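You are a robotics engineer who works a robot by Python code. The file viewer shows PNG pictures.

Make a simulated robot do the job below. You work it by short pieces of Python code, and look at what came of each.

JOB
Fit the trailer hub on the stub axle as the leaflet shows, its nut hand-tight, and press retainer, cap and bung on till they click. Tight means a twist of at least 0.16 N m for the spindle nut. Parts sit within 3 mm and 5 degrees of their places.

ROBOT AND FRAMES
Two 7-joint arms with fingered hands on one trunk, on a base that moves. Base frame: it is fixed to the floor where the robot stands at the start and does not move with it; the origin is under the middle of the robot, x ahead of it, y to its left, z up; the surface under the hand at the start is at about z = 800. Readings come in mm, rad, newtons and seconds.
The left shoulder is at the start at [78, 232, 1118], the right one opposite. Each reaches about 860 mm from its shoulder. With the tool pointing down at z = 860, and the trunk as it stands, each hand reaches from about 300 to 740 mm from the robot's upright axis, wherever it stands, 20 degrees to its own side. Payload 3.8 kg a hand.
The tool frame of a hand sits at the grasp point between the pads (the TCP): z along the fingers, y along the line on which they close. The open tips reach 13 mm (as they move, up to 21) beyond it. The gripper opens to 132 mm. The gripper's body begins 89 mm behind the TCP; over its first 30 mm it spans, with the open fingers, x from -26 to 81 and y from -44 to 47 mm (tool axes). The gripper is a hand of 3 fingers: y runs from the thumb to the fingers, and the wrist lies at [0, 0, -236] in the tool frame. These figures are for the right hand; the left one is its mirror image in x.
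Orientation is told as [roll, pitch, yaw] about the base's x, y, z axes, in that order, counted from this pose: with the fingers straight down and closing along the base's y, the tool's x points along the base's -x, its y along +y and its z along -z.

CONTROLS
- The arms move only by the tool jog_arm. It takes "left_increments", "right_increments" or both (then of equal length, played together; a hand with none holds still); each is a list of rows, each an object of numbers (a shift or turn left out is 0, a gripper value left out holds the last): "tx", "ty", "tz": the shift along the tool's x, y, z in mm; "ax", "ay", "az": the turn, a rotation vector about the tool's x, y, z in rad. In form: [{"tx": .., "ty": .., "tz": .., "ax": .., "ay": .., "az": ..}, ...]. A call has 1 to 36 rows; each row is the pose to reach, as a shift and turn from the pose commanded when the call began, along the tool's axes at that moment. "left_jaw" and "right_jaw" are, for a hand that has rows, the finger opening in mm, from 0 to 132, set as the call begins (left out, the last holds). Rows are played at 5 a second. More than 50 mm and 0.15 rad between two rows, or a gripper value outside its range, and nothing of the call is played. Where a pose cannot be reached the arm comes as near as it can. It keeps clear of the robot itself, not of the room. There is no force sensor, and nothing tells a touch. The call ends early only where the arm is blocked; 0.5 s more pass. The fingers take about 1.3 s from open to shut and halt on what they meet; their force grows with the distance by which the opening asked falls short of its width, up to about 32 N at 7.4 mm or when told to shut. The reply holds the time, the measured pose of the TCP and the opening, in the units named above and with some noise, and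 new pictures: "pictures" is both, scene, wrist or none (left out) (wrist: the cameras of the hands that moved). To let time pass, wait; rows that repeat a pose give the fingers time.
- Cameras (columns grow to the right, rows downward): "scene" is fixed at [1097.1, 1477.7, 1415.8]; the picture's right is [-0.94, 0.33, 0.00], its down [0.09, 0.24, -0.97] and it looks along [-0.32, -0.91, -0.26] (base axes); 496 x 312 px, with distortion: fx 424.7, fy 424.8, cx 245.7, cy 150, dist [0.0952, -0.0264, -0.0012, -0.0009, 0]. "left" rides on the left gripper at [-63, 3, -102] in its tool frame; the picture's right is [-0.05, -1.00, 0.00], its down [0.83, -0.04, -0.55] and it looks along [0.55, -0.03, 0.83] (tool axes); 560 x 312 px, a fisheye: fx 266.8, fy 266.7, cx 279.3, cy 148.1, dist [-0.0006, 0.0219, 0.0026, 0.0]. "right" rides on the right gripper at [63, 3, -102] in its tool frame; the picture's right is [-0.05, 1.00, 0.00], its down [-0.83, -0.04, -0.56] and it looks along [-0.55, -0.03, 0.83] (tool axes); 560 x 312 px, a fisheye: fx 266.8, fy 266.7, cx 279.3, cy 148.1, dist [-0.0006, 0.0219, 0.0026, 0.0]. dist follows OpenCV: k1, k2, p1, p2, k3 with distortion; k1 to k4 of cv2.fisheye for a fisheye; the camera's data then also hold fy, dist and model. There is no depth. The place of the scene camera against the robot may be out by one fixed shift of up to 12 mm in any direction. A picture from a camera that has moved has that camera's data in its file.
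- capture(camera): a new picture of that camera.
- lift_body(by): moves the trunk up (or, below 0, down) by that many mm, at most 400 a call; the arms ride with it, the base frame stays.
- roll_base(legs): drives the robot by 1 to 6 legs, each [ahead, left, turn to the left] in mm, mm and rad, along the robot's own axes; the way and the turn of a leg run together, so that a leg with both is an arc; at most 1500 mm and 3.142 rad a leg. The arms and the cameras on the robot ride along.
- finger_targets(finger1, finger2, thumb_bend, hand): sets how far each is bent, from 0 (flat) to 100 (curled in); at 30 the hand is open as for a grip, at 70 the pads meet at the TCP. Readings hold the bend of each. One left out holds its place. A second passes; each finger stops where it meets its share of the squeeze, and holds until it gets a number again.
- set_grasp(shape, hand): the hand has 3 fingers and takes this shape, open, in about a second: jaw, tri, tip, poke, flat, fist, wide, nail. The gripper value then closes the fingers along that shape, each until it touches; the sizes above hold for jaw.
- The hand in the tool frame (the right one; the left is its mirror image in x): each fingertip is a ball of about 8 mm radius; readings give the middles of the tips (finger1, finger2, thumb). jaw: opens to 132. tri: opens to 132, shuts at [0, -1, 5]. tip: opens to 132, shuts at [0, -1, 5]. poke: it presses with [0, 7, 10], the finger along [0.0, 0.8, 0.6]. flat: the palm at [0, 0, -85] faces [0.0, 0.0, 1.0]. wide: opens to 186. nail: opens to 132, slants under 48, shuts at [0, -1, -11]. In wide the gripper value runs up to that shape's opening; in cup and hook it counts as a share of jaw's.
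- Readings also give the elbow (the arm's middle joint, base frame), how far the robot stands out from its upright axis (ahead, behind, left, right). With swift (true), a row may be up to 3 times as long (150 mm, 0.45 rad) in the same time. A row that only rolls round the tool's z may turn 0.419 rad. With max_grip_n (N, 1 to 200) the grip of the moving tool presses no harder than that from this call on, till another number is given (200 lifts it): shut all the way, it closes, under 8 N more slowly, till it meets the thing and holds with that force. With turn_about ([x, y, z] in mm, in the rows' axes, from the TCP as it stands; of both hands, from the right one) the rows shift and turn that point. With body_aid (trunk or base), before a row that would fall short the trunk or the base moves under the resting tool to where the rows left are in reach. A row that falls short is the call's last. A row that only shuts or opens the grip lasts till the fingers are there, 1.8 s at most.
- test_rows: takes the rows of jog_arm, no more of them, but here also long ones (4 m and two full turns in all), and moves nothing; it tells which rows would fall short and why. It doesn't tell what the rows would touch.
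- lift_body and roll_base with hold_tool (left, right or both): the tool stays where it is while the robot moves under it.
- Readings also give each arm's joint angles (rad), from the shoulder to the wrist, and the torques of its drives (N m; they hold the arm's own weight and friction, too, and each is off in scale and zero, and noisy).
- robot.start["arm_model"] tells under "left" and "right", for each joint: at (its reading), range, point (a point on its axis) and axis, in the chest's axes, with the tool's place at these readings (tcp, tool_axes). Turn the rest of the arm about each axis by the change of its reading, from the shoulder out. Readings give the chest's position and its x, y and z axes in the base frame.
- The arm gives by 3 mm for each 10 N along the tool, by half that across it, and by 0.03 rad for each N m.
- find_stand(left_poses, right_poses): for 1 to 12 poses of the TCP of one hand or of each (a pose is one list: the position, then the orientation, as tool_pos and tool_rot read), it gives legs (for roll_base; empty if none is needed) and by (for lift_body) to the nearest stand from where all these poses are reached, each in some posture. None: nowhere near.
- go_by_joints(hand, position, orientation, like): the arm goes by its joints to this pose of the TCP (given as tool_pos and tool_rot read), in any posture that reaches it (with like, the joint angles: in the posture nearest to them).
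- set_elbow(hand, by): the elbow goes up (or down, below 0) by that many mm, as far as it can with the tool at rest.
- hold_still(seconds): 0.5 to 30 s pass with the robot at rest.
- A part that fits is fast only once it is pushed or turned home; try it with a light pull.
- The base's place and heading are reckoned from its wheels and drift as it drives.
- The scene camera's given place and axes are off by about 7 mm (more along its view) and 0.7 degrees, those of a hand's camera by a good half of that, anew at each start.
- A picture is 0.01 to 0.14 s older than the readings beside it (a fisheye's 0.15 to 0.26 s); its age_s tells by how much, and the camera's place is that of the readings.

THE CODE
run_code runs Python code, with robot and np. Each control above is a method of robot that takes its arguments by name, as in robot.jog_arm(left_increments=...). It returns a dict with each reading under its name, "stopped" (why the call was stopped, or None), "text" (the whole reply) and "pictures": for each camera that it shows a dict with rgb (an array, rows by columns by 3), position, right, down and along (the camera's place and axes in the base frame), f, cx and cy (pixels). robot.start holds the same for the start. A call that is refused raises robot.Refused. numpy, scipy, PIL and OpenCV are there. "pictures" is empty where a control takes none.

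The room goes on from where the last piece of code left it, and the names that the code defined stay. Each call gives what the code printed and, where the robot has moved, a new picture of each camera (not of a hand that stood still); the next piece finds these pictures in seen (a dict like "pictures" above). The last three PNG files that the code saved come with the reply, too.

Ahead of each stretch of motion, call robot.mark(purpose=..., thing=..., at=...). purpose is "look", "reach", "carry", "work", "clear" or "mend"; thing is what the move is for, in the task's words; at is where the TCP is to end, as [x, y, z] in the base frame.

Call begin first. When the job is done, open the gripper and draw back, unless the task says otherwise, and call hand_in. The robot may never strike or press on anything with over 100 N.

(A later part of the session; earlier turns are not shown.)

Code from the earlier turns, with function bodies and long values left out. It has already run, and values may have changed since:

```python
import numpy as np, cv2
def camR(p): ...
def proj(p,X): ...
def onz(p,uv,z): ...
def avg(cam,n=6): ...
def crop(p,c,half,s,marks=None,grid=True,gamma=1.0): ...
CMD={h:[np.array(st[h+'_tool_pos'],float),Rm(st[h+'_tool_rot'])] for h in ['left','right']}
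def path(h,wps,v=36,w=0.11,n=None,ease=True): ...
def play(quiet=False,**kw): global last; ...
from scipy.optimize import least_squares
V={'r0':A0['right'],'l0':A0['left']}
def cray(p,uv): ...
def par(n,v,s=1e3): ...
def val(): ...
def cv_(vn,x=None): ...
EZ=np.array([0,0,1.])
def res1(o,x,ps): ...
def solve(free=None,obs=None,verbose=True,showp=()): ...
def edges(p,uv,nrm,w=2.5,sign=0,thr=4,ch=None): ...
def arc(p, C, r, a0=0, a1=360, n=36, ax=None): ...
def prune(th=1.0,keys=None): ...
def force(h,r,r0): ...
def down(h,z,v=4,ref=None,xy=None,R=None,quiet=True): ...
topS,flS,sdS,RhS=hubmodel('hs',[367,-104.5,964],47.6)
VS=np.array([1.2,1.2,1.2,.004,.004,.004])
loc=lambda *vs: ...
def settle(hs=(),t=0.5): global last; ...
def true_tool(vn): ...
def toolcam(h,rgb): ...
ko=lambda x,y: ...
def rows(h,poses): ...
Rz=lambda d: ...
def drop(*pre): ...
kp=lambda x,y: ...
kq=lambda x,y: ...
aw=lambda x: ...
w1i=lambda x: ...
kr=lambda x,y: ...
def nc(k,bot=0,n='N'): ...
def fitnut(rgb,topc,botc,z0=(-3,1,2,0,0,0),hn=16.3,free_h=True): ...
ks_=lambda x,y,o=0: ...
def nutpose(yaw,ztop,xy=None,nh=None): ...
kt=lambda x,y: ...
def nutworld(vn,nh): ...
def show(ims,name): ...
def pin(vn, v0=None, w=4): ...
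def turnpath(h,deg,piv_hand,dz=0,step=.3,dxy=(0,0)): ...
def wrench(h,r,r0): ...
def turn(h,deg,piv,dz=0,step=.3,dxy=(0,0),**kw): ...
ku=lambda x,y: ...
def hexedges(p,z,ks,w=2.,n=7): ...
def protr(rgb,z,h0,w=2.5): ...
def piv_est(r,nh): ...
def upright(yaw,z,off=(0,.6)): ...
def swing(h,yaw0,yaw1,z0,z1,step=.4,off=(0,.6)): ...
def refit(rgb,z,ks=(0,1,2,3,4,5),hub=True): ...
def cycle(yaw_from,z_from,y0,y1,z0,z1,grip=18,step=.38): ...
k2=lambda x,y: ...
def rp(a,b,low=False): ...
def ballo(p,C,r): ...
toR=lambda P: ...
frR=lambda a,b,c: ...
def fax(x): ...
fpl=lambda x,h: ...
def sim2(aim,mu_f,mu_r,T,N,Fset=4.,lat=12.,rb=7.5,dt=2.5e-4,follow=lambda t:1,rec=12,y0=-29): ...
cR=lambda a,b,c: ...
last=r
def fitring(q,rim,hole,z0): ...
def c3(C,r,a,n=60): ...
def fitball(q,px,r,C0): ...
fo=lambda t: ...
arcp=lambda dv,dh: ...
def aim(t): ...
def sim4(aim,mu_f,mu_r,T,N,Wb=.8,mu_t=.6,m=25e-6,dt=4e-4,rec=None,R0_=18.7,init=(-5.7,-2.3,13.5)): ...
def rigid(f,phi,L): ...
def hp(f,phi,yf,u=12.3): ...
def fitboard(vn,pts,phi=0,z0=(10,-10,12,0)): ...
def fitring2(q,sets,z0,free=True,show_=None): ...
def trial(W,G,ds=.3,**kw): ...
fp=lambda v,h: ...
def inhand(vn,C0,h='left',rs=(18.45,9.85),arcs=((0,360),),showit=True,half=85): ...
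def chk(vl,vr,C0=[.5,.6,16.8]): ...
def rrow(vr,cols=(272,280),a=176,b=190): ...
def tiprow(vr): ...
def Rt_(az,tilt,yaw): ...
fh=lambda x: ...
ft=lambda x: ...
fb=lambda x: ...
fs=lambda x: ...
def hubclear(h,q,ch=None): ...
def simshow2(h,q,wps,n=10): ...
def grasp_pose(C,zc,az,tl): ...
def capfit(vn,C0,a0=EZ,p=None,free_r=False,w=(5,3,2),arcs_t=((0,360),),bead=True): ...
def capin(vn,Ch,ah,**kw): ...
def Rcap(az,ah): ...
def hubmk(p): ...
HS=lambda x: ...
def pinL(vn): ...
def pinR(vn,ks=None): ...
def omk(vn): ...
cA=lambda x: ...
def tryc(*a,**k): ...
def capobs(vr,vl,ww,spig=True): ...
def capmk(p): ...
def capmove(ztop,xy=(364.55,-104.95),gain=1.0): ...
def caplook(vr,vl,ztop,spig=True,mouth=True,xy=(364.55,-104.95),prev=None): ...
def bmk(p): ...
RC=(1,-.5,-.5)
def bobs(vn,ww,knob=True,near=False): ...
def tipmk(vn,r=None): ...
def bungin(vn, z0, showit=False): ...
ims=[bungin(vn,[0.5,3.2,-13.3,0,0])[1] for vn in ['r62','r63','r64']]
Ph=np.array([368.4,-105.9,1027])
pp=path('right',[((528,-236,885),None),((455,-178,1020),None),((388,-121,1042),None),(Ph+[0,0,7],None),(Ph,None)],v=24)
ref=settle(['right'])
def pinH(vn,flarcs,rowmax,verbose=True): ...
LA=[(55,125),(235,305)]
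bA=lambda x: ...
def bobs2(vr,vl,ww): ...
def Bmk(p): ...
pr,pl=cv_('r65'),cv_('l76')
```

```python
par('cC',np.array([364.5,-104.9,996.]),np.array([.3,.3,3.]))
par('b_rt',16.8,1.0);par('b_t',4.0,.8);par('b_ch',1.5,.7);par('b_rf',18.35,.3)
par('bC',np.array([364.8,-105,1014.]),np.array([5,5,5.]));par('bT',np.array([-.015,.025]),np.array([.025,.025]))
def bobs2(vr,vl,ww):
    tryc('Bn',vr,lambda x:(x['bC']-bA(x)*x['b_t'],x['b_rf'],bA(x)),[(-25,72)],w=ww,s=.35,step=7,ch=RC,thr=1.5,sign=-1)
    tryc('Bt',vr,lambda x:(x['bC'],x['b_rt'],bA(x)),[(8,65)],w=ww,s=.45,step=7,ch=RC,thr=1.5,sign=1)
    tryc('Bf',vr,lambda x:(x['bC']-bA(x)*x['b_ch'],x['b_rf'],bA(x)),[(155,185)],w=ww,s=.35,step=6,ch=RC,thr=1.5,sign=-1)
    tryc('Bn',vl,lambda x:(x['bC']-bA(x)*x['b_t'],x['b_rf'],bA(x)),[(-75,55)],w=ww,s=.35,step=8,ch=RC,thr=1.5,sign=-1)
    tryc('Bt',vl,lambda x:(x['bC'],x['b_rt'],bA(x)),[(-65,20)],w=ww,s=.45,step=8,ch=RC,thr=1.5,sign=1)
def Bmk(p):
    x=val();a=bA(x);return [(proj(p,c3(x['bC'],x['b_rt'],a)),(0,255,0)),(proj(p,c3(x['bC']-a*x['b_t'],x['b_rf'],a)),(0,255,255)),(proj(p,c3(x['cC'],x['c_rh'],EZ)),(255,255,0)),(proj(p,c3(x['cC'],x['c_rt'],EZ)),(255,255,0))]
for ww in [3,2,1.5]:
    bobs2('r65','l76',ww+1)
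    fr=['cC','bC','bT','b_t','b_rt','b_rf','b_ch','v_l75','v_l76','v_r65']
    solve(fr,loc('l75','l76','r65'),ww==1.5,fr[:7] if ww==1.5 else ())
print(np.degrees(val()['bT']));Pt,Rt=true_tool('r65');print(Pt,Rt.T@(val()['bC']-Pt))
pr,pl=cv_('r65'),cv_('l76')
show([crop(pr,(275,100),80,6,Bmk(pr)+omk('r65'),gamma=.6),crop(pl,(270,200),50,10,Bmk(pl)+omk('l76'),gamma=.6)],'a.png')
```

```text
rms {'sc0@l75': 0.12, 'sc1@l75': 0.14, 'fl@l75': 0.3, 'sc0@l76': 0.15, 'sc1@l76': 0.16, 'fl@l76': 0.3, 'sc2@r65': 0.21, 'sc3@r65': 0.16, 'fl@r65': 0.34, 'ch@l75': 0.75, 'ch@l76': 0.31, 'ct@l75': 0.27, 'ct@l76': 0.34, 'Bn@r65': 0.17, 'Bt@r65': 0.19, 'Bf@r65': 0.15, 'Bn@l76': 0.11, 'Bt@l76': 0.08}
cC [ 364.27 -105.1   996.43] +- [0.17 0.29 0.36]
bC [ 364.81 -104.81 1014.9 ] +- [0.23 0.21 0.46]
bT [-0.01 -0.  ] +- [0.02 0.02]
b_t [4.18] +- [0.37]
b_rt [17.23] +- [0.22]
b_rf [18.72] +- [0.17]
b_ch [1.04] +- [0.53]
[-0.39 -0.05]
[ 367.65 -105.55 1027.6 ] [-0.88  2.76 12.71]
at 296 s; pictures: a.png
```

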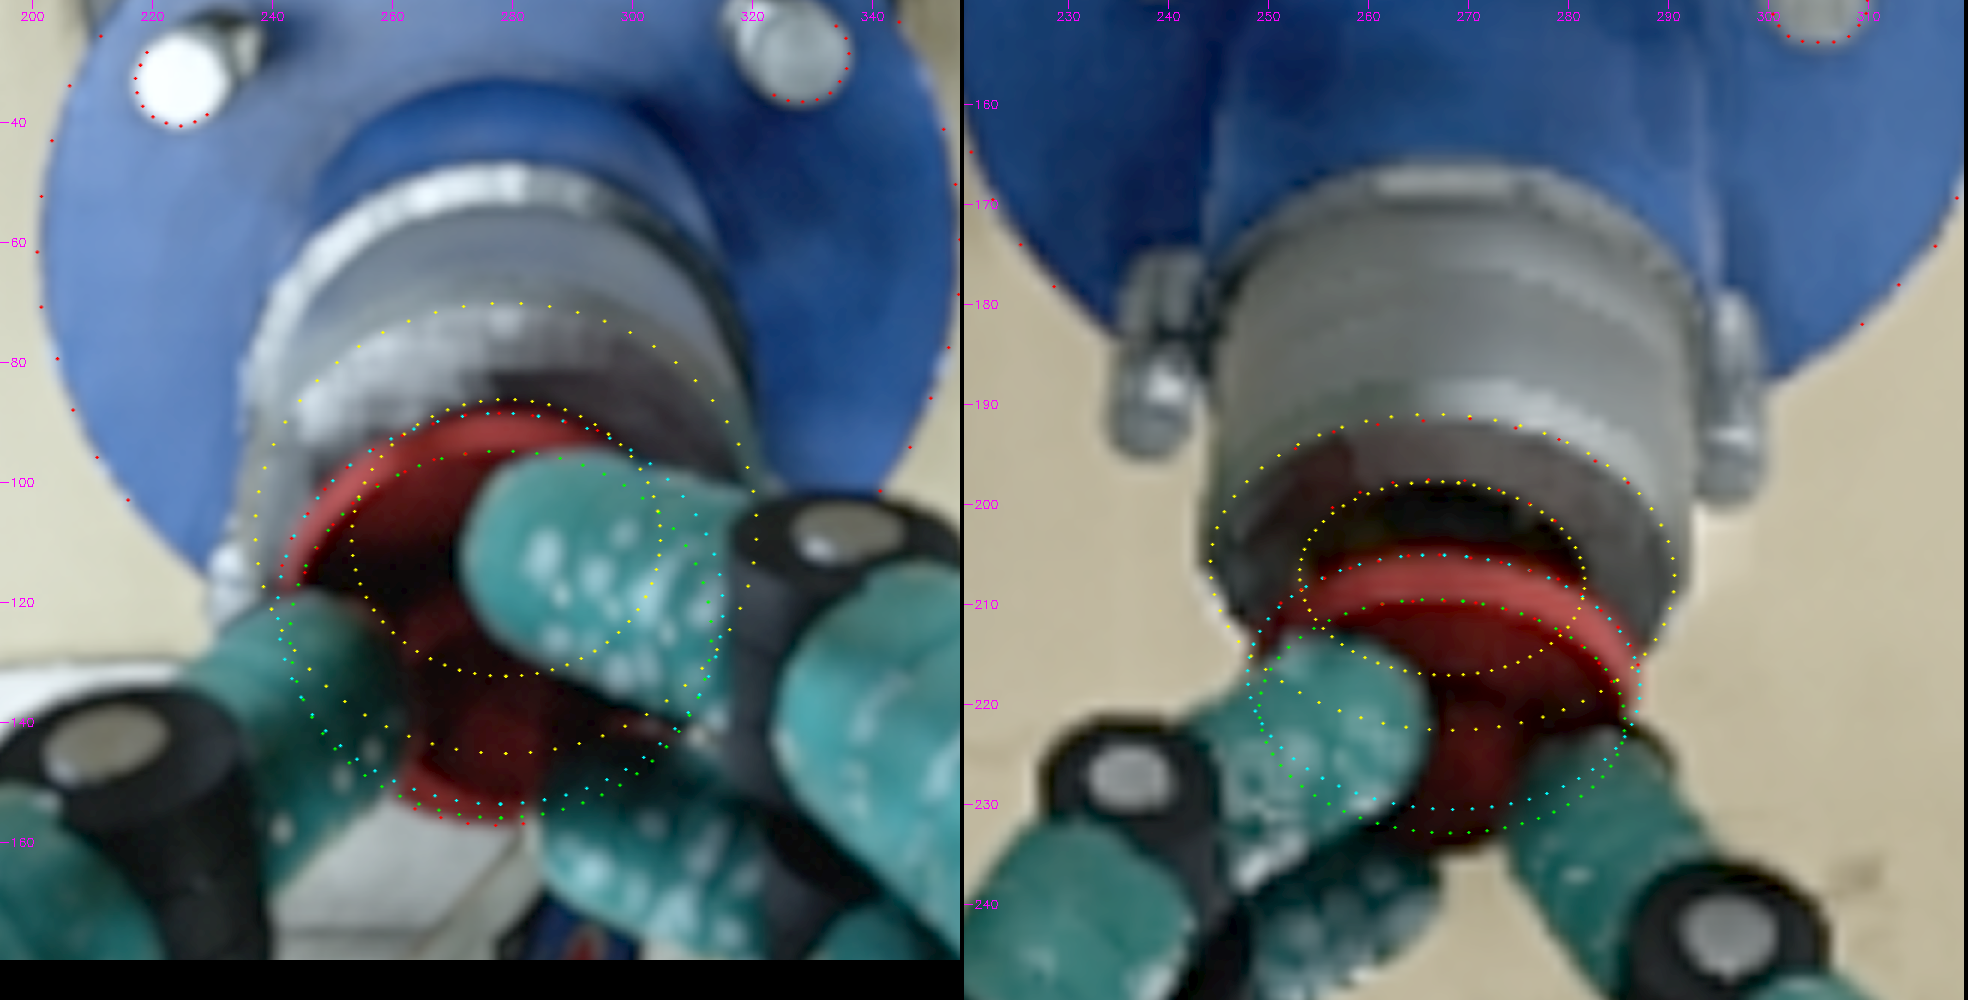

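```python
for k in ['b_t','b_rt','b_rf','b_ch']: par(k,float(val()[k]),.05)
def bunglook(vr,vl,z,showit=True):
    V[vr]=avg('right');V[vl]=avg('left')
    for vn in [vr,vl]: par('v_'+vn,np.zeros(6),VS.copy())
    pinH(vl,LA,165,False);pinH(vr,[(55,120),(240,305)],70,False)
    par('bC',np.array([364.6,-105,z]),np.array([5,5,5.]));par('bT',np.zeros(2),np.array([.03,.03]))
    for ww in [3,2,1.5]:
        bobs2(vr,vl,ww+1);solve(['bC','bT','v_'+vr,'v_'+vl],loc(vr,vl),ww==1.5,['bC'] if ww==1.5 else ())
    Pt,Rt=true_tool(vr);print('tilt°',np.degrees(val()['bT']),'tool',Pt,'in hand',Rt.T@(val()['bC']-Pt))
    pr,pl=cv_(vr),cv_(vl)
    show([crop(pr,(275,110),70,7,Bmk(pr)+omk(vr),gamma=.6),crop(pl,(270,200),40,12,Bmk(pl)+omk(vl),gamma=.6)],'a.png')
F,e=down('right',1019.5,v=2.5,ref=ref,xy=(367.8,-106.0))
ref=settle(['right'])
bunglook('r66','l77',1007.4)
```

```text
z 1019.5 err [-0.7 -0.7 -1.4] F [-0.2 -0.2  0.1] w 5.9 rpy [ 0.1 -0.2 93. ] 
right pos [ 367.2 -106.6 1018.3] err [-0.6 -0.6 -1.2] rpy° [ 0.06 -0.17 93.05] w 5.9 bend [69.0, 67.0, 68.0]
   q [2.162, 1.133, -1.185, 2.159, -1.14, 1.646, 1.494] tq [13.39, 2.95, 5.47, -2.12, 0.0, 0.08, -0.04] elb [335.0, -402.7, 1219.8]
   t 297.3 stopped None chest [33.6, 0.5, 1102.4]
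rms {'sc0@l77': 0.12, 'sc1@l77': 0.12, 'fl@l77': 0.25, 'sc2@r66': 0.25, 'sc3@r66': 0.23, 'fl@r66': 0.29, 'Bn@r66': 0.53, 'Bt@r66': 0.14, 'Bf@r66': 0.35, 'Bn@l77': 0.15, 'Bt@l77': 0.11}
bC [ 364.7  -105.36 1007.08] +- [0.21 0.18 0.3 ]
tilt° [0.3  0.03] tool [ 367.54 -106.09 1019.6 ] in hand [-0.85  2.79 12.52]
at 297 s; pictures: scene, right, a.png
```

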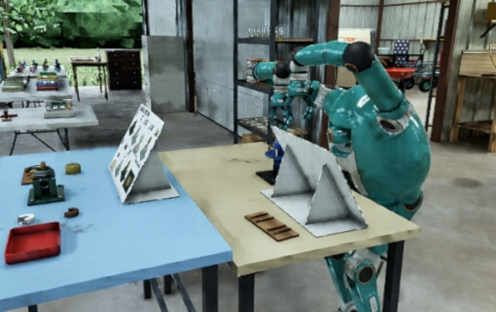

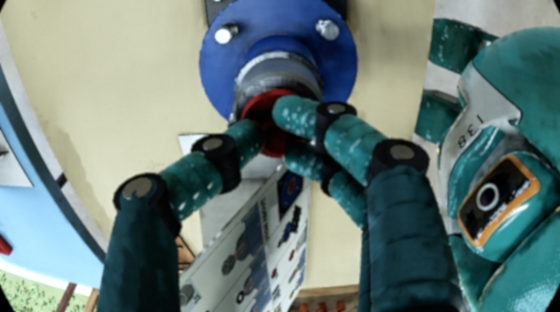

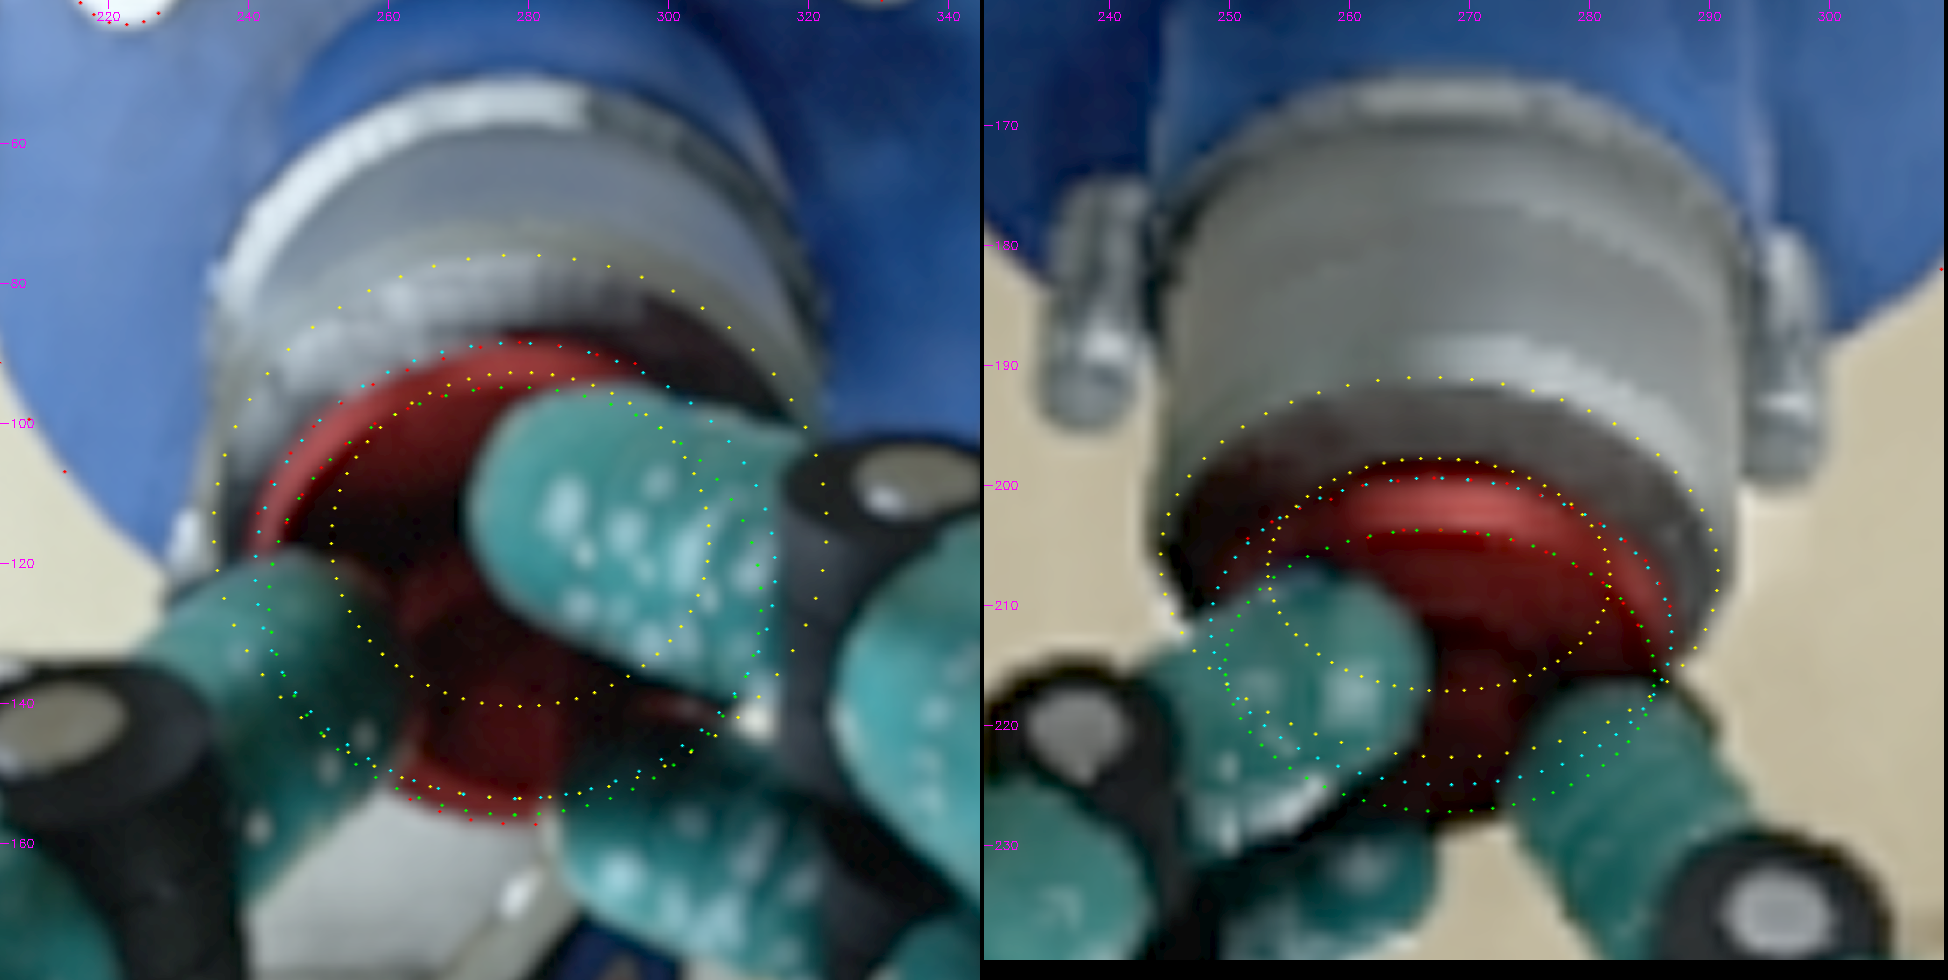

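```python
robot.mark(purpose='work',thing='bung',at=[367.5,-105.7,1010])
F,e=down('right',1015.5,v=1.5,ref=ref,xy=(367.5,-105.7))
if F[2]<3: F,e=down('right',1012.5,v=1.5,ref=ref)
if F[2]<3: F,e=down('right',1010.5,v=1.5,ref=ref)
settle(['right']);print(force('right',last,ref),last['right_fingertips'])
bunglook('r67','l78',1001)
```

```text
z 1015.5 err [-1.3 -1.   1. ] F [-0.1 -0.3  1.5] w 5.9 rpy [ 0.1 -0.2 93. ] 
z 1012.5 err [ 0.6 -1.4  1.1] F [-0.3 -0.8  3.6] w 6.2 rpy [ 0.  -0.2 93. ] 
right pos [ 368.1 -107.1 1013.5] err [ 0.6 -1.4  1. ] rpy° [ 0.06 -0.17 93.05] w 6.2 bend [69.0, 68.0, 68.0]
   q [2.15, 1.131, -1.19, 2.168, -1.154, 1.635, 1.499] tq [12.17, 2.66, 4.84, -1.89, 0.0, -0.03, -0.02] elb [334.3, -396.9, 1220.0]
   t 299.8 stopped None chest [33.4, 0.5, 1102.4]
[-0.05 -0.47  3.09] [[12.6, 8.6, 4.7], [-12.1, 11.7, 5.1], [0.2, -12.2, 4.1]]
rms {'sc0@l78': 0.14, 'sc1@l78': 0.16, 'fl@l78': 0.24, 'sc2@r67': 0.3, 'sc3@r67': 0.22, 'fl@r67': 0.14, 'Bn@r67': 0.53, 'Bt@r67': 0.45, 'Bf@r67': 0.29, 'Bn@l78': 0.2, 'Bt@l78': 0.47}
bC [ 364.81 -104.79 1001.65] +- [0.2  0.16 0.29]
tilt° [1.07 0.81] tool [ 367.66 -105.78 1014.02] in hand [-1.1   2.8  12.37]
at 300 s; pictures: scene, right, a.png
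```

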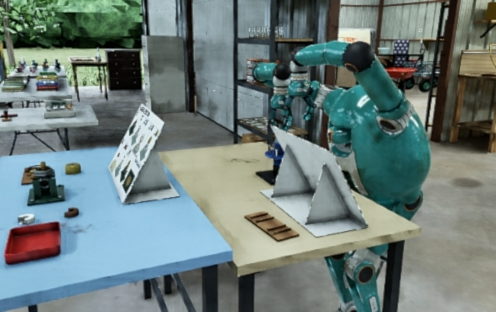

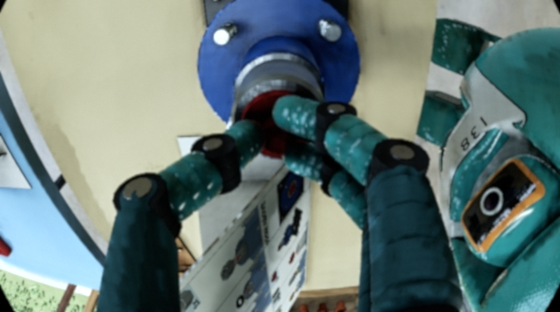

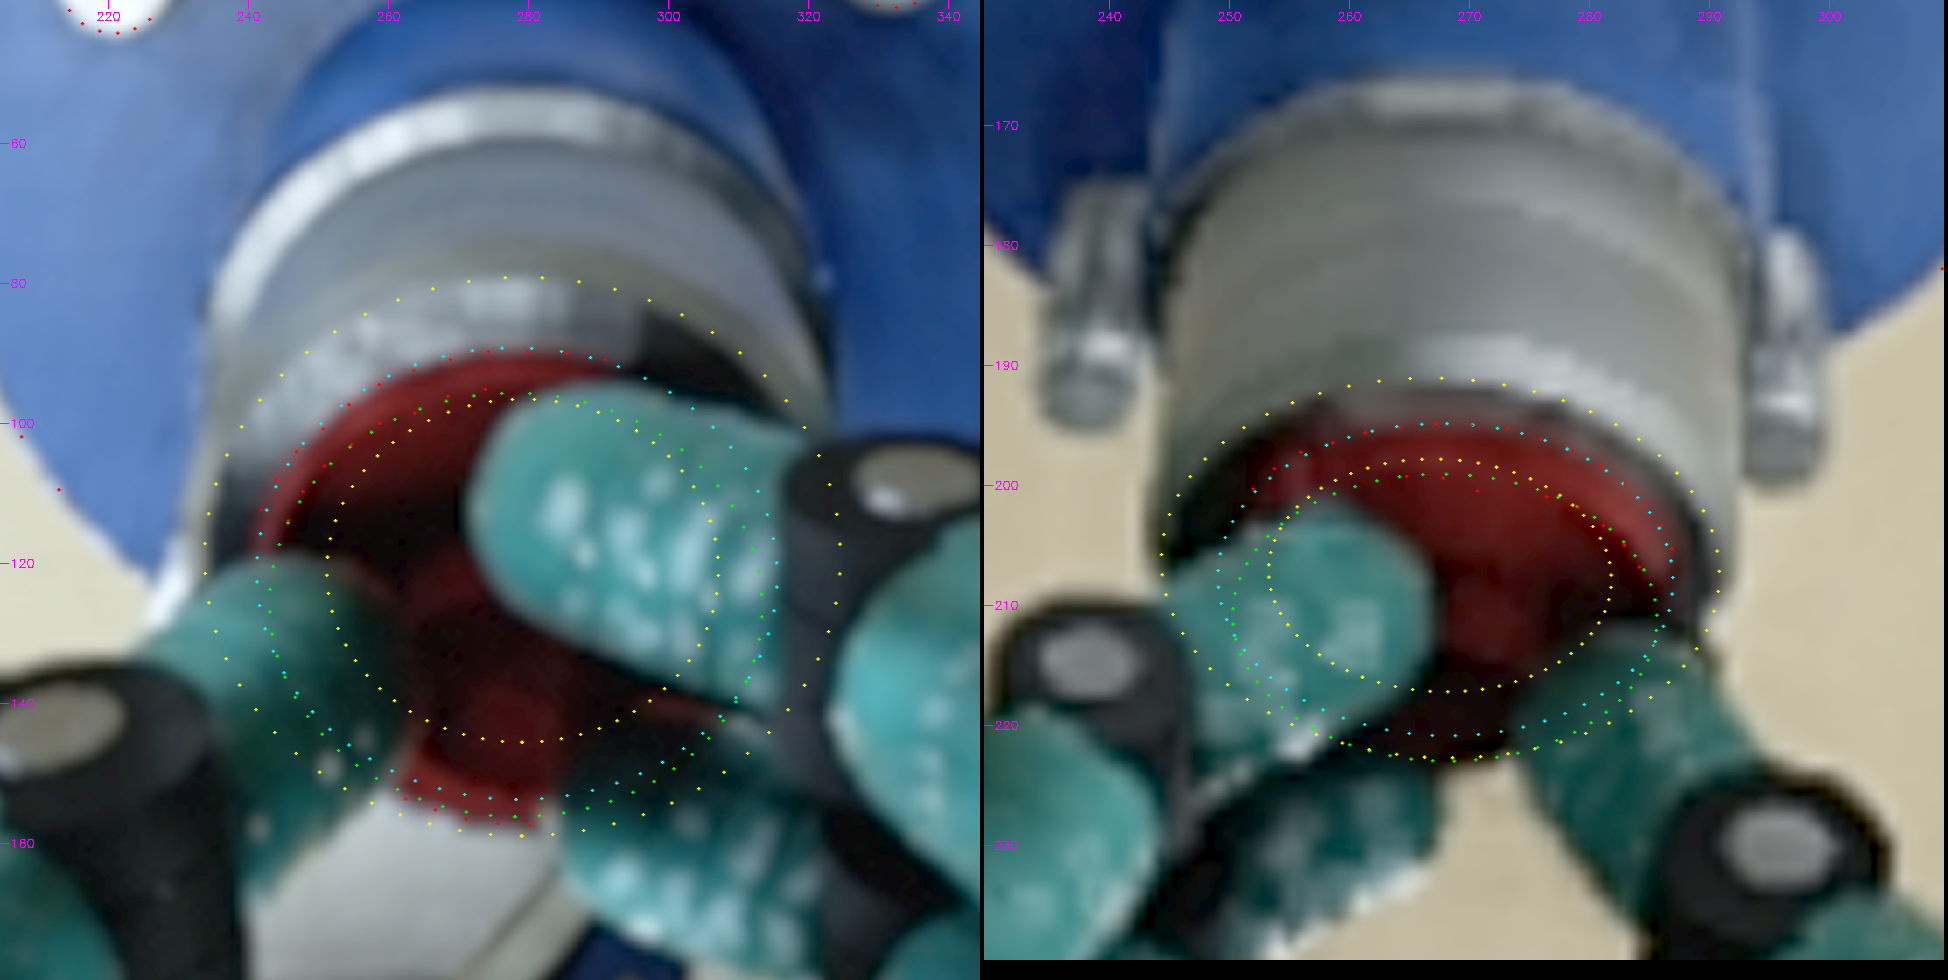

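```python
for z in [1010,1007.5,1005,1003,1001]:
    F,e=down('right',z,v=1.5,ref=ref)
    if F[2]>22: break
settle(['right']);print(force('right',last,ref),last['right_fingertips'])
bunglook('r68','l79',1000.3)
```

```text
z 1010.0 err [0.1 0.4 2.4] F [-0.3 -1.3  6.5] w 6.7 rpy [-0.2 -0.2 93. ] 
z 1007.5 err [0.3 0.4 4.7] F [-0.7 -2.  14.3] w 7.1 rpy [-0.2 -0.2 92.9] 
z 1005.0 err [0.2 0.4 7. ] F [-0.2 -2.4 17.6] w 7.3 rpy [-0.2 -0.2 92.9] 
z 1003.0 err [0.2 0.4 8.9] F [-1.  -3.6 24. ] w 7.9 rpy [-0.3 -0.1 93. ] 
right pos [ 367.7 -105.3 1011.9] err [0.2 0.4 8.9] rpy° [-0.34 -0.11 93.05] w 8.0 bend [69.0, 67.0, 68.0]
   q [2.147, 1.133, -1.19, 2.173, -1.164, 1.632, 1.503] tq [6.67, 0.44, 0.03, 0.07, -0.07, -0.67, -0.02] elb [337.9, -403.5, 1217.9]
   t 303.0 stopped None chest [32.0, 0.2, 1101.9]
[-0.59 -3.19 22.18] [[12.6, 8.6, 4.7], [-12.1, 13.5, 5.3], [-0.3, -10.5, 3.7]]
rms {'sc0@l79': 0.15, 'sc1@l79': 0.17, 'fl@l79': 0.25, 'sc2@r68': 0.34, 'sc3@r68': 0.16, 'fl@r68': 0.28, 'Bn@r68': 0.54, 'Bt@r68': 0.49, 'Bf@r68': 0.22, 'Bn@l79': 0.38, 'Bt@l79': 1.07}
bC [ 364.55 -105.1  1000.62] +- [0.2  0.17 0.29]
tilt° [0.57 0.97] tool [ 367.57 -105.98 1012.5 ] in hand [-1.    3.07 11.86]
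at 303 s; pictures: scene, a.png
```

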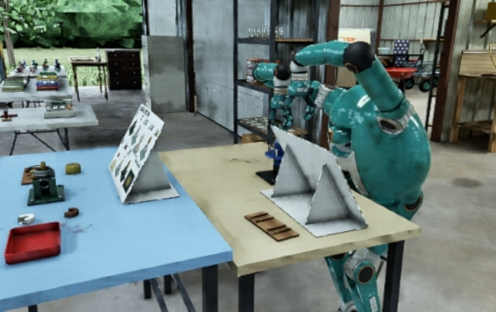

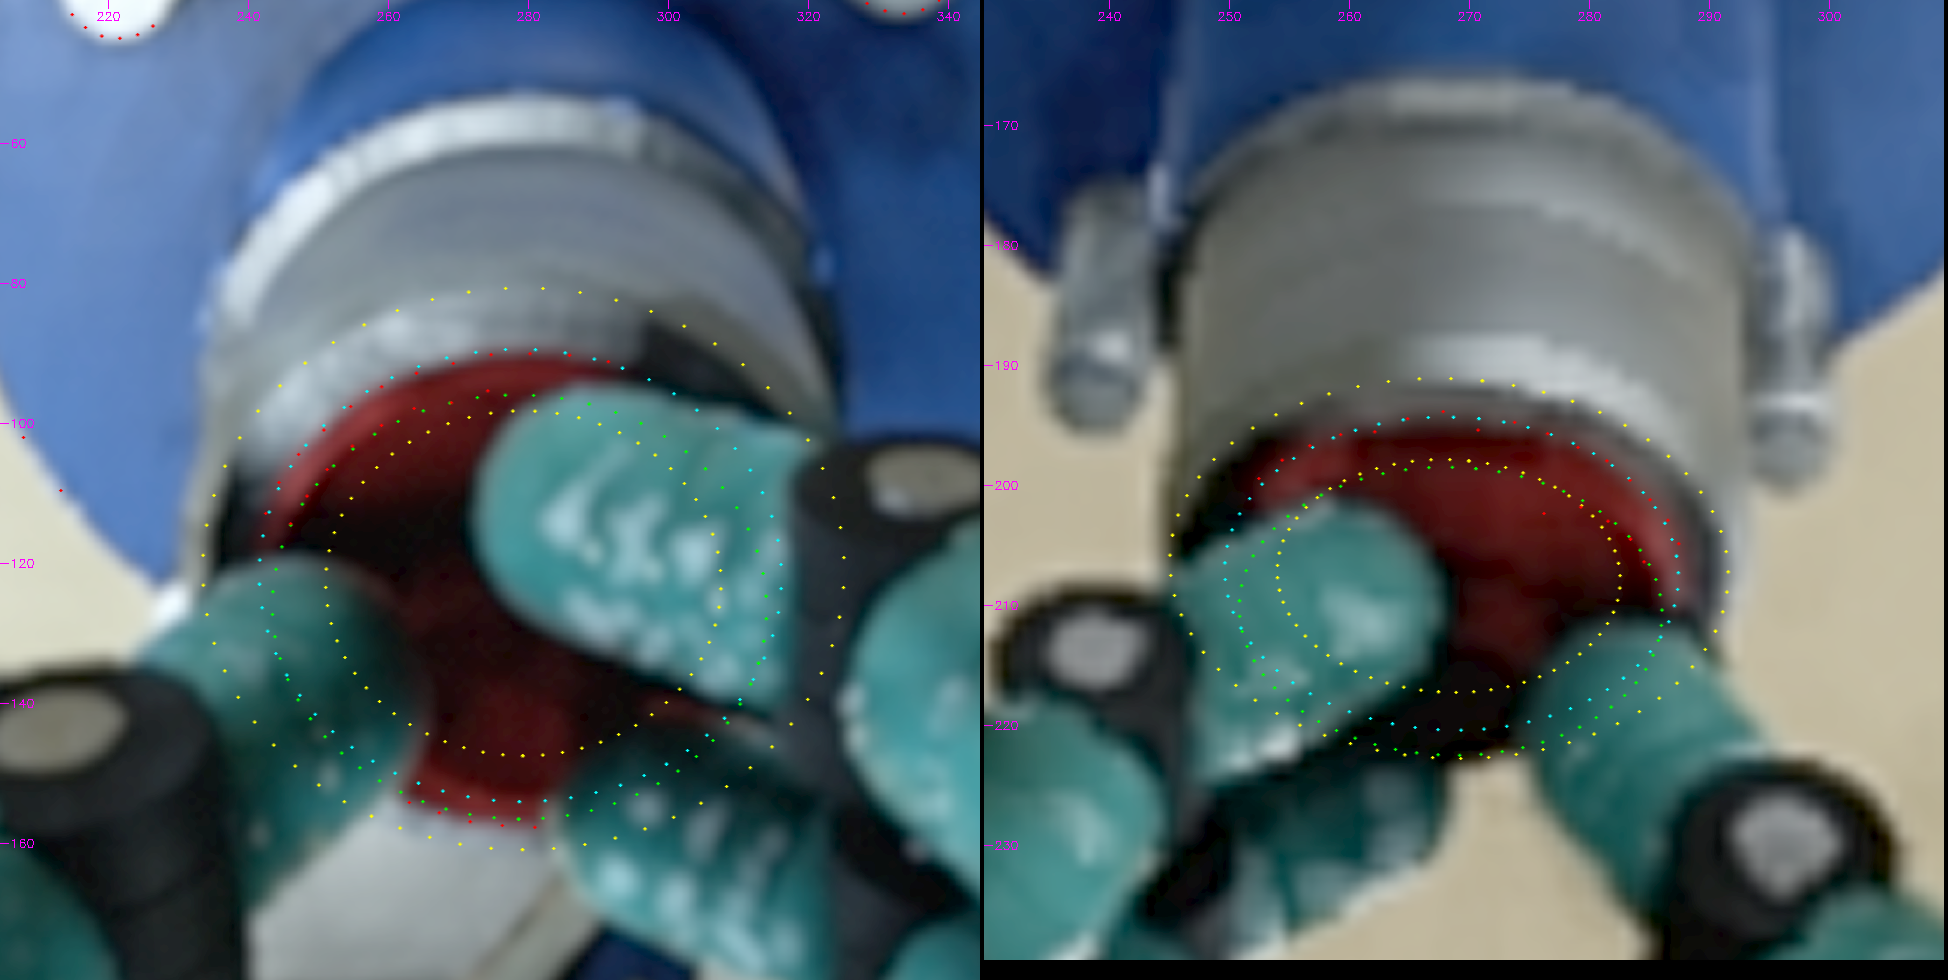

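```python
robot.mark(purpose='work',thing='bung',at=[367.5,-105.7,1015])
F,e=down('right',1013.0,v=3,ref=ref)
for z in [1014.5,1016]:
    if F[2]<-3: break
    F,e=down('right',z,v=1.,ref=ref)
settle(['right']);print(force('right',last,ref),last['right_fingertips'])
bunglook('r69','l80',1000.6)
```

```text
z 1013.0 err [ 0.2  0.4 -0.6] F [ 0.2 -0.2 -0.7] w 7.1 rpy [-0.1 -0.1 93.1] 
z 1014.5 err [-0.3 -0.9 -0.8] F [-0.2 -0.6 -2.8] w 6.6 rpy [ 0.1 -0.1 93.1] 
z 1016.0 err [0.3 0.2 2.5] F [-0.4 -0.1  2.1] w 5.0 rpy [-0.1 -0.2 93.1] 
right pos [ 367.7 -105.5 1018.7] err [0.2 0.2 2.7] rpy° [ 0.06 -0.17 93.11] w 4.2 bend [71.0, 69.0, 71.0]
   q [2.15, 1.131, -1.192, 2.162, -1.148, 1.635, 1.494] tq [12.09, 2.61, 4.83, -1.98, -0.23, -0.02, -0.02] elb [332.8, -403.6, 1221.3]
   t 306.3 stopped None chest [32.0, -1.2, 1105.0]
[-0.97 -0.44  3.5 ] [[11.9, 6.2, 4.7], [-12.1, 9.8, 4.1], [0.2, -7.6, 2.1]]
rms {'sc0@l80': 0.12, 'sc1@l80': 0.14, 'fl@l80': 0.21, 'sc2@r69': 0.3, 'sc3@r69': 0.15, 'fl@r69': 0.15, 'Bn@r69': 0.3, 'Bt@r69': 0.66, 'Bf@r69': 1.03, 'Bn@l80': 0.31, 'Bt@l80': 1.08}
bC [ 364.47 -105.12 1001.02] +- [0.2  0.17 0.31]
tilt° [0.01 1.45] tool [ 367.45 -105.65 1018.94] in hand [-0.64  2.92 17.92]
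at 306 s; pictures: scene, right, a.png
```

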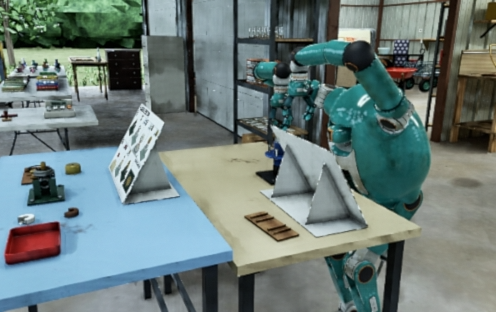

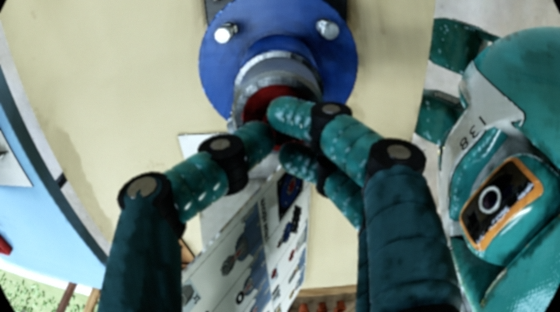

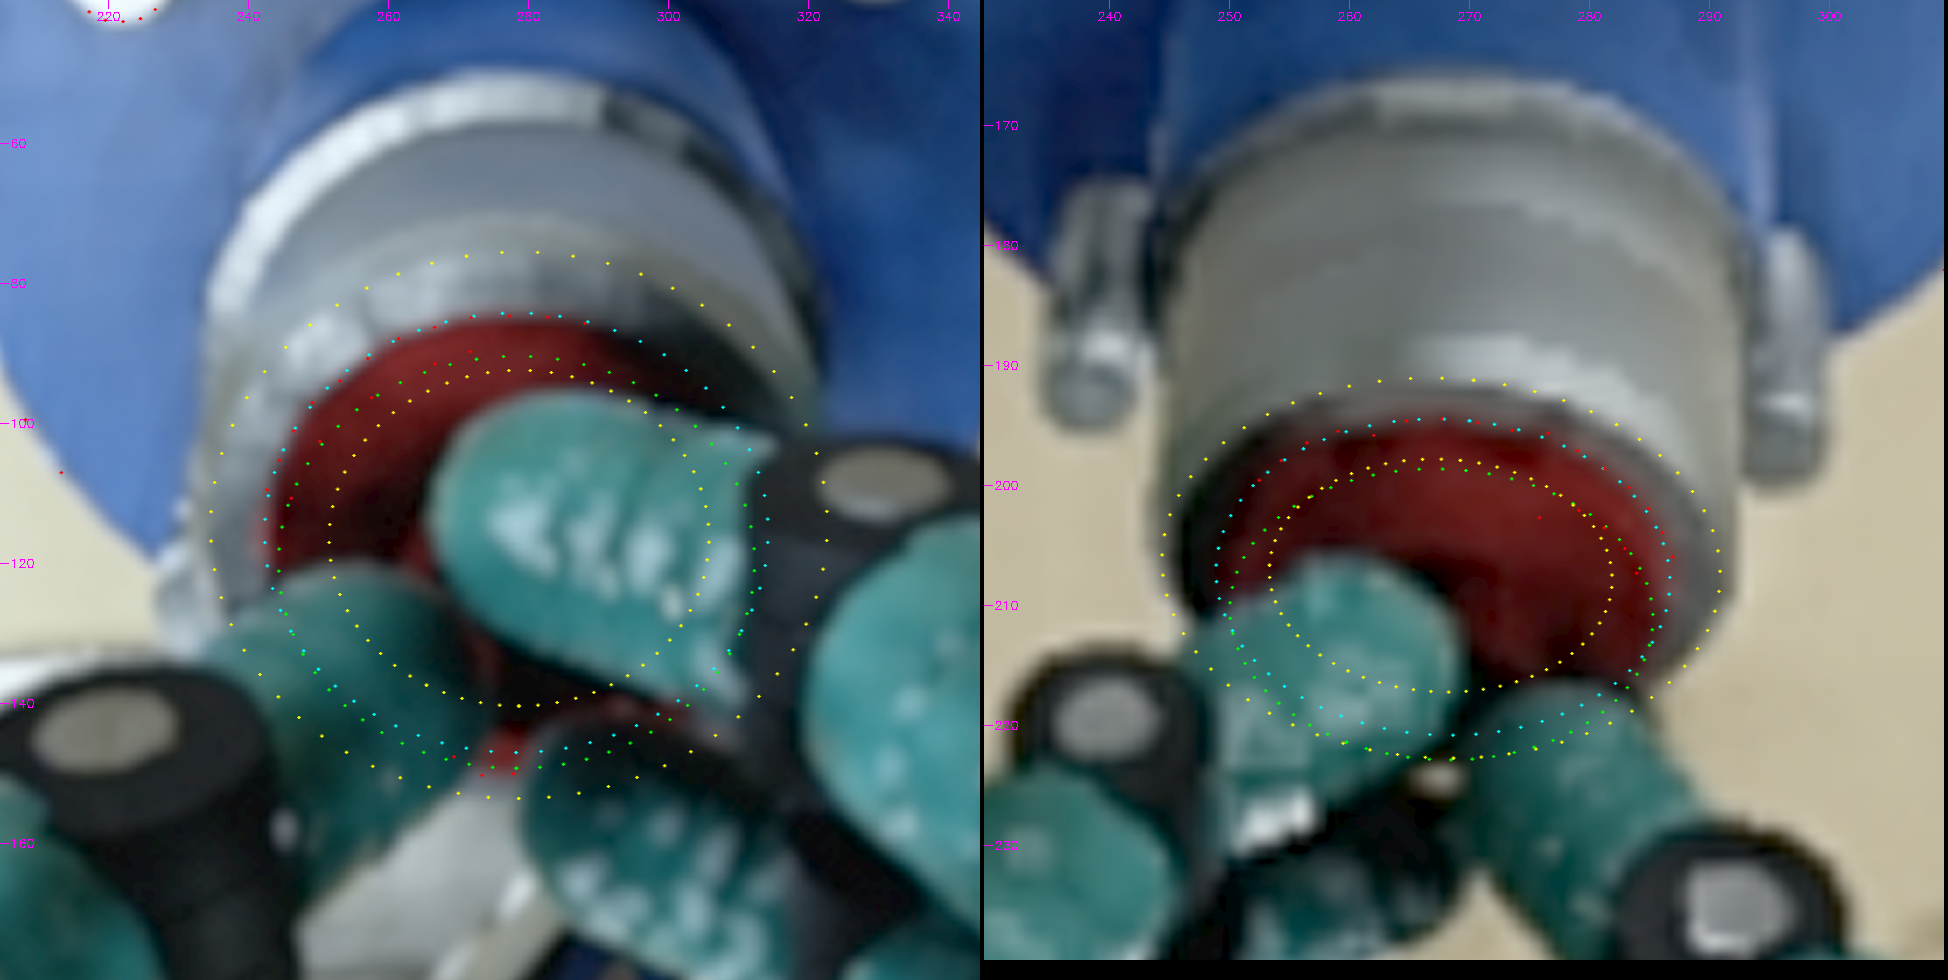

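```python
Pe=np.array([385,-205,1085.])
robot.mark(purpose='clear',thing='bung',at=[float(v) for v in Pe])
pp=path('right',[(CMD['right'][0]+[0,0,6],None)],n=2,ease=False);CMD0=CMD['right'];CMD['right']=[pp[-1][0],pp[-1][1]]
pp+=path('right',[((368,-112,1050),None),(Pe,Rt_(102,8,93))],v=20);CMD['right']=CMD0
simshow2('right',np.array(last['right_joint angles']),[((368,-112,1050),None),(Pe,Rt_(102,8,93))],3)
r=play(right=pp,right_jaw=70,max_grip_n=20)
settle(['right','left'])
V['r70']=avg('right');V['l81']=avg('left');V['s6']=avg('scene')
for vn in ['r70','l81']: par('v_'+vn,np.zeros(6),VS.copy())
show([crop(V['r70'],proj(cv_('r70'),np.array([364.5,-105,960]))[0],90,5,gamma=.7),crop(V['l81'],(270,160),100,5,gamma=.7)],'a.png')
```

```text
[ 368. -116. 1056.] [ 2.2   1.17 -1.15  2.11 -1.07  1.7   1.45] elb [ 323. -409. 1237.] wr [ 369. -119. 1292.] leaf 195 hub 171 marg 0.31 err 0.0
   [ 374. -149. 1076.] [ 2.17  1.3  -1.1   2.09 -1.02  1.71  1.33] elb [ 297. -443. 1234.] wr [ 378. -166. 1312.] leaf 230 hub 198 marg 0.29 err 0.0
   [ 385. -205. 1085.] [ 2.1   1.48 -1.06  2.05 -0.98  1.73  1.12] elb [ 254. -485. 1224.] wr [ 392. -237. 1319.] leaf 280 hub 230 marg 0.27 err 0.0
right pos [ 385.1 -205.6 1084.4] err [ 0.1 -0.6 -0.6] rpy° [ 1.09 -8.02 93.22] w 69.9 bend [49.0, 49.0, 49.0]
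   q [2.079, 1.48, -1.031, 2.049, -0.984, 1.744, 1.121] tq [10.54, 1.73, 5.31, -2.67, -0.04, 0.03, -0.08] elb [255.8, -483.8, 1218.6]
   t 308.7 stopped None chest [32.2, -1.2, 1105.0]
right pos [ 385.2 -205.4 1084.3] err [ 0.2 -0.4 -0.7] rpy° [ 1.09 -7.91 93.22] w 69.9 bend [49.0, 49.0, 49.0]
   q [2.079, 1.478, -1.031, 2.049, -0.984, 1.745, 1.122] tq [11.17, 1.75, 5.13, -2.13, 0.06, -0.03, 0.0] elb [252.1, -483.6, 1220.1]
left pos [ 356.8   25.5 1079.6] err [-0.2  0.5 -0.4] rpy° [ 0.11  0.11 95.23] w 54.2 bend [55.0, 55.0, 42.0]
   q [2.642, 0.939, -1.576, 1.948, -0.881, 1.454, 1.571] tq [11.43, 1.4, 3.91, -2.95, 0.0, 0.04, -0.01] elb [307.4, 320.7, 1331.9]
   t 309.2 stopped None chest [32.2, -1.2, 1105.0]
at 309 s; pictures: scene, right, a.png
```

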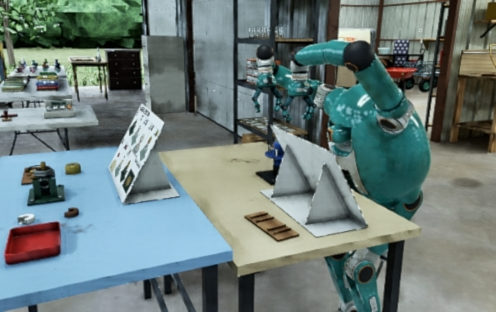

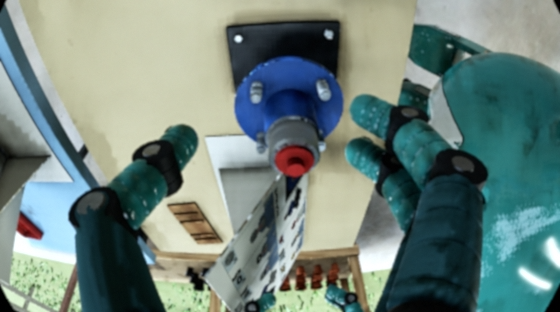

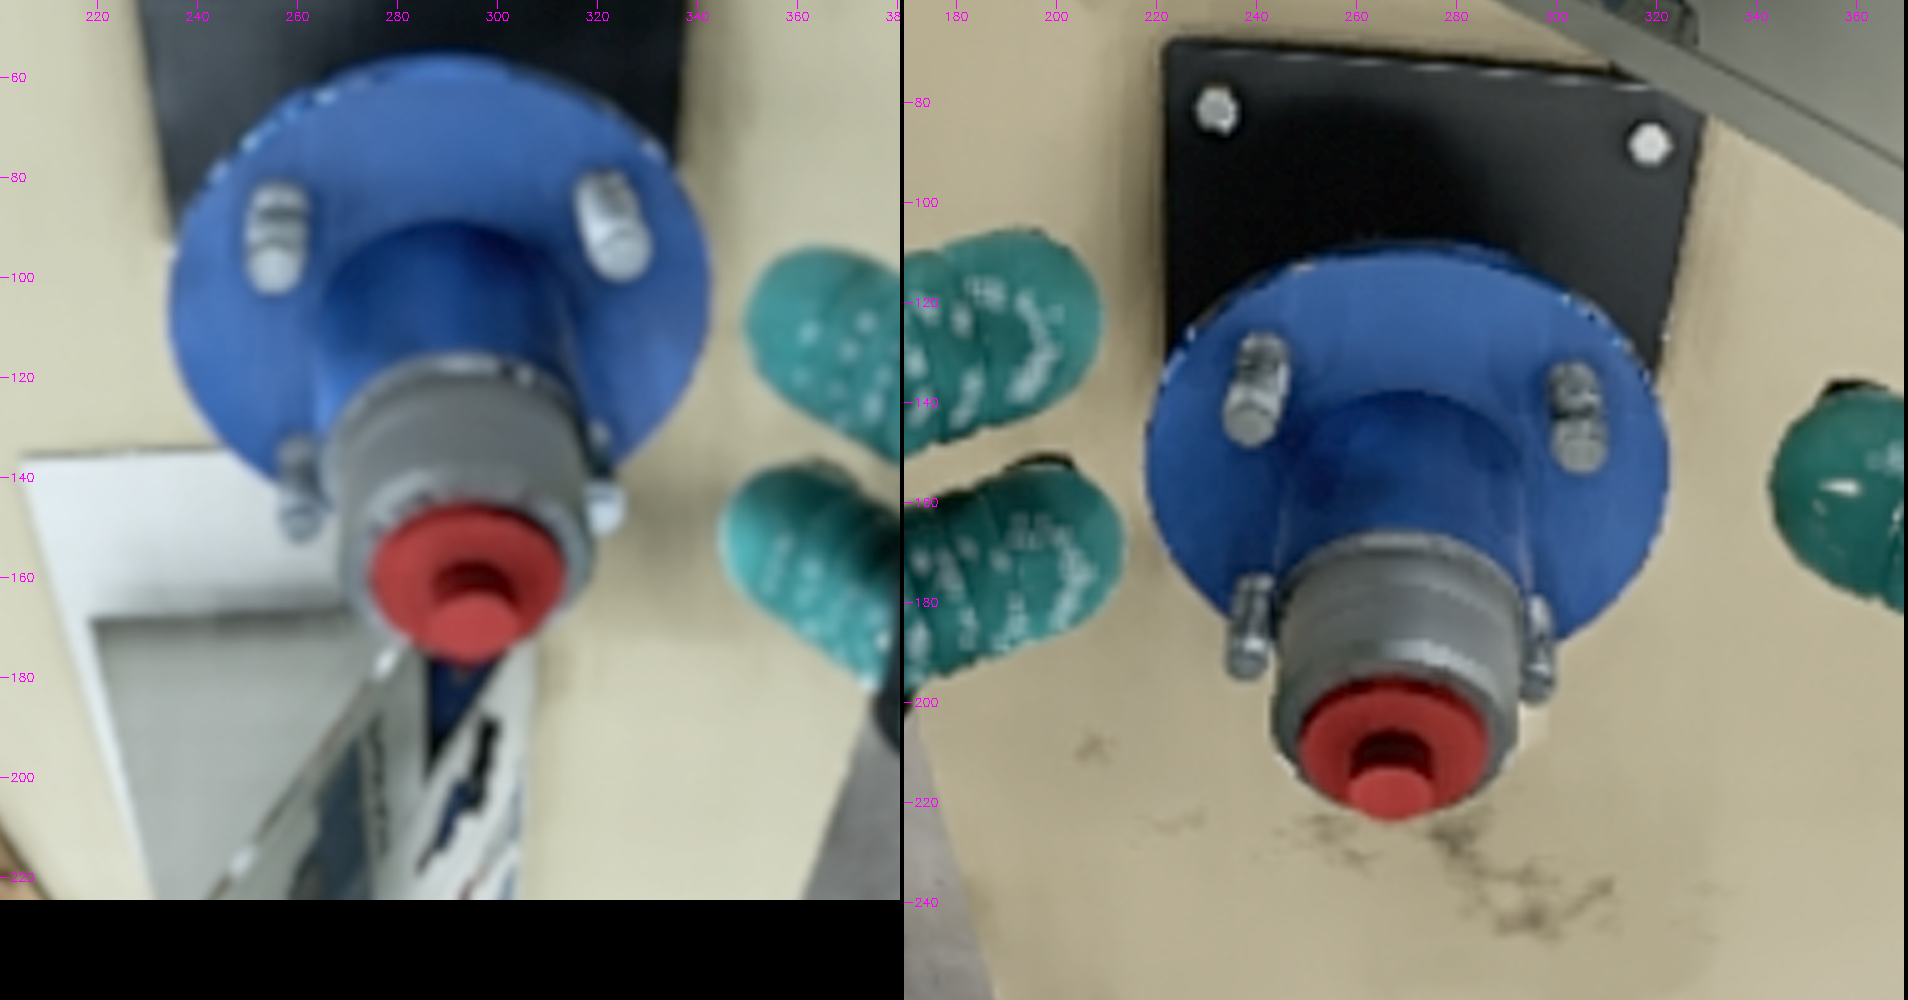

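```python
pinH('l81',LA,165);pinH('r70',LA,110)
par('bC',np.array([364.5,-105,1000.7]),np.array([5,5,5.]));par('bT',np.zeros(2),np.array([.03,.03]))
for ww in [3,2]:
    for vn in ['l81','r70']:
        tryc('Bn',vn,lambda x:(x['bC']-bA(x)*x['b_t'],x['b_rf'],bA(x)),[(-80,80)],w=ww,s=.35,step=8,ch=RC,thr=1.5,sign=-1)
        tryc('Bf',vn,lambda x:(x['bC']-bA(x)*x['b_ch'],x['b_rf'],bA(x)),[(100,140),(220,260)],w=ww,s=.35,step=8,ch=RC,thr=1.5,sign=-1)
    solve(['bC','bT','v_l81','v_r70'],loc('l81','r70'),ww==2,['bC'] if ww==2 else ())
x=val();print('tilt°',np.degrees(x['bT']),'flange underside',x['bC'][2]-x['b_t'],'cap top',x['cC'][2])
# plate yaw from its bolts in the views pinned to the studs
def blob(p,uv):
    u,v=np.round(uv).astype(int);g=p['rgb'][v-8:v+9,u-8:u+9].astype(float).mean(2);m=np.clip(g-90,0,40);yy,xx=np.mgrid[-8:9,-8:9]
    return np.array([u+(m*xx).sum()/m.sum(),v+(m*yy).sum()/m.sum()])
for vn,uvs in [('l81',[(232,81),(319,88)]),('r70',[(328,34),(238,39)])]:
    p=cv_(vn);A=[np.ravel(onz(p,blob(p,np.array(u)),818.5)) for u in uvs];d=A[1]-A[0];print(vn,A[0].round(1),A[1].round(1),'plate yaw',np.degrees(np.arctan2(d[1],d[0])).round(1),'studs-45',round(x['hsy']-45,1))
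show([cv2.resize(V['s0']['rgb'] if 's0' in V else robot.start['pictures']['scene']['rgb'],None,fx=2,fy=2),cv2.resize(V['s6']['rgb'],None,fx=2,fy=2)],'a.png')
```

```text
rms {'sc0@l81': 0.14, 'sc1@l81': 0.14, 'fl@l81': 0.24}
v_l81 [ 0.56  0.42  0.51 -0.92  2.13  2.77] +- [0.73 0.78 0.61 2.67 2.35 2.7 ]
rms {'sc2@r70': 0.18, 'sc3@r70': 0.29, 'fl@r70': 0.29}
v_r70 [-0.28  0.25 -1.06 -1.2  -0.44 -2.48] +- [0.71 0.77 0.56 2.7  2.37 2.65]
rms {'sc0@l81': 0.19, 'sc1@l81': 0.13, 'fl@l81': 0.32, 'sc2@r70': 0.17, 'sc3@r70': 0.28, 'fl@r70': 0.31, 'Bn@l81': 1.03, 'Bf@l81': 0.42, 'Bn@r70': 1.1, 'Bf@r70': 0.61}
bC [ 364.67 -104.98 1000.92] +- [0.22 0.24 0.23]
tilt° [0.64 1.14] flange underside 996.743732887198 cap top 996.430498165479
l81 [300.3 -46.6 818.5] [424.9 -40.3 818.5] plate yaw 2.9 studs-45 2.1
r70 [ 305.9 -170.1  818.5] [ 431.  -163.4  818.5] plate yaw 3.1 studs-45 2.1
at 309 s; pictures: a.png
```

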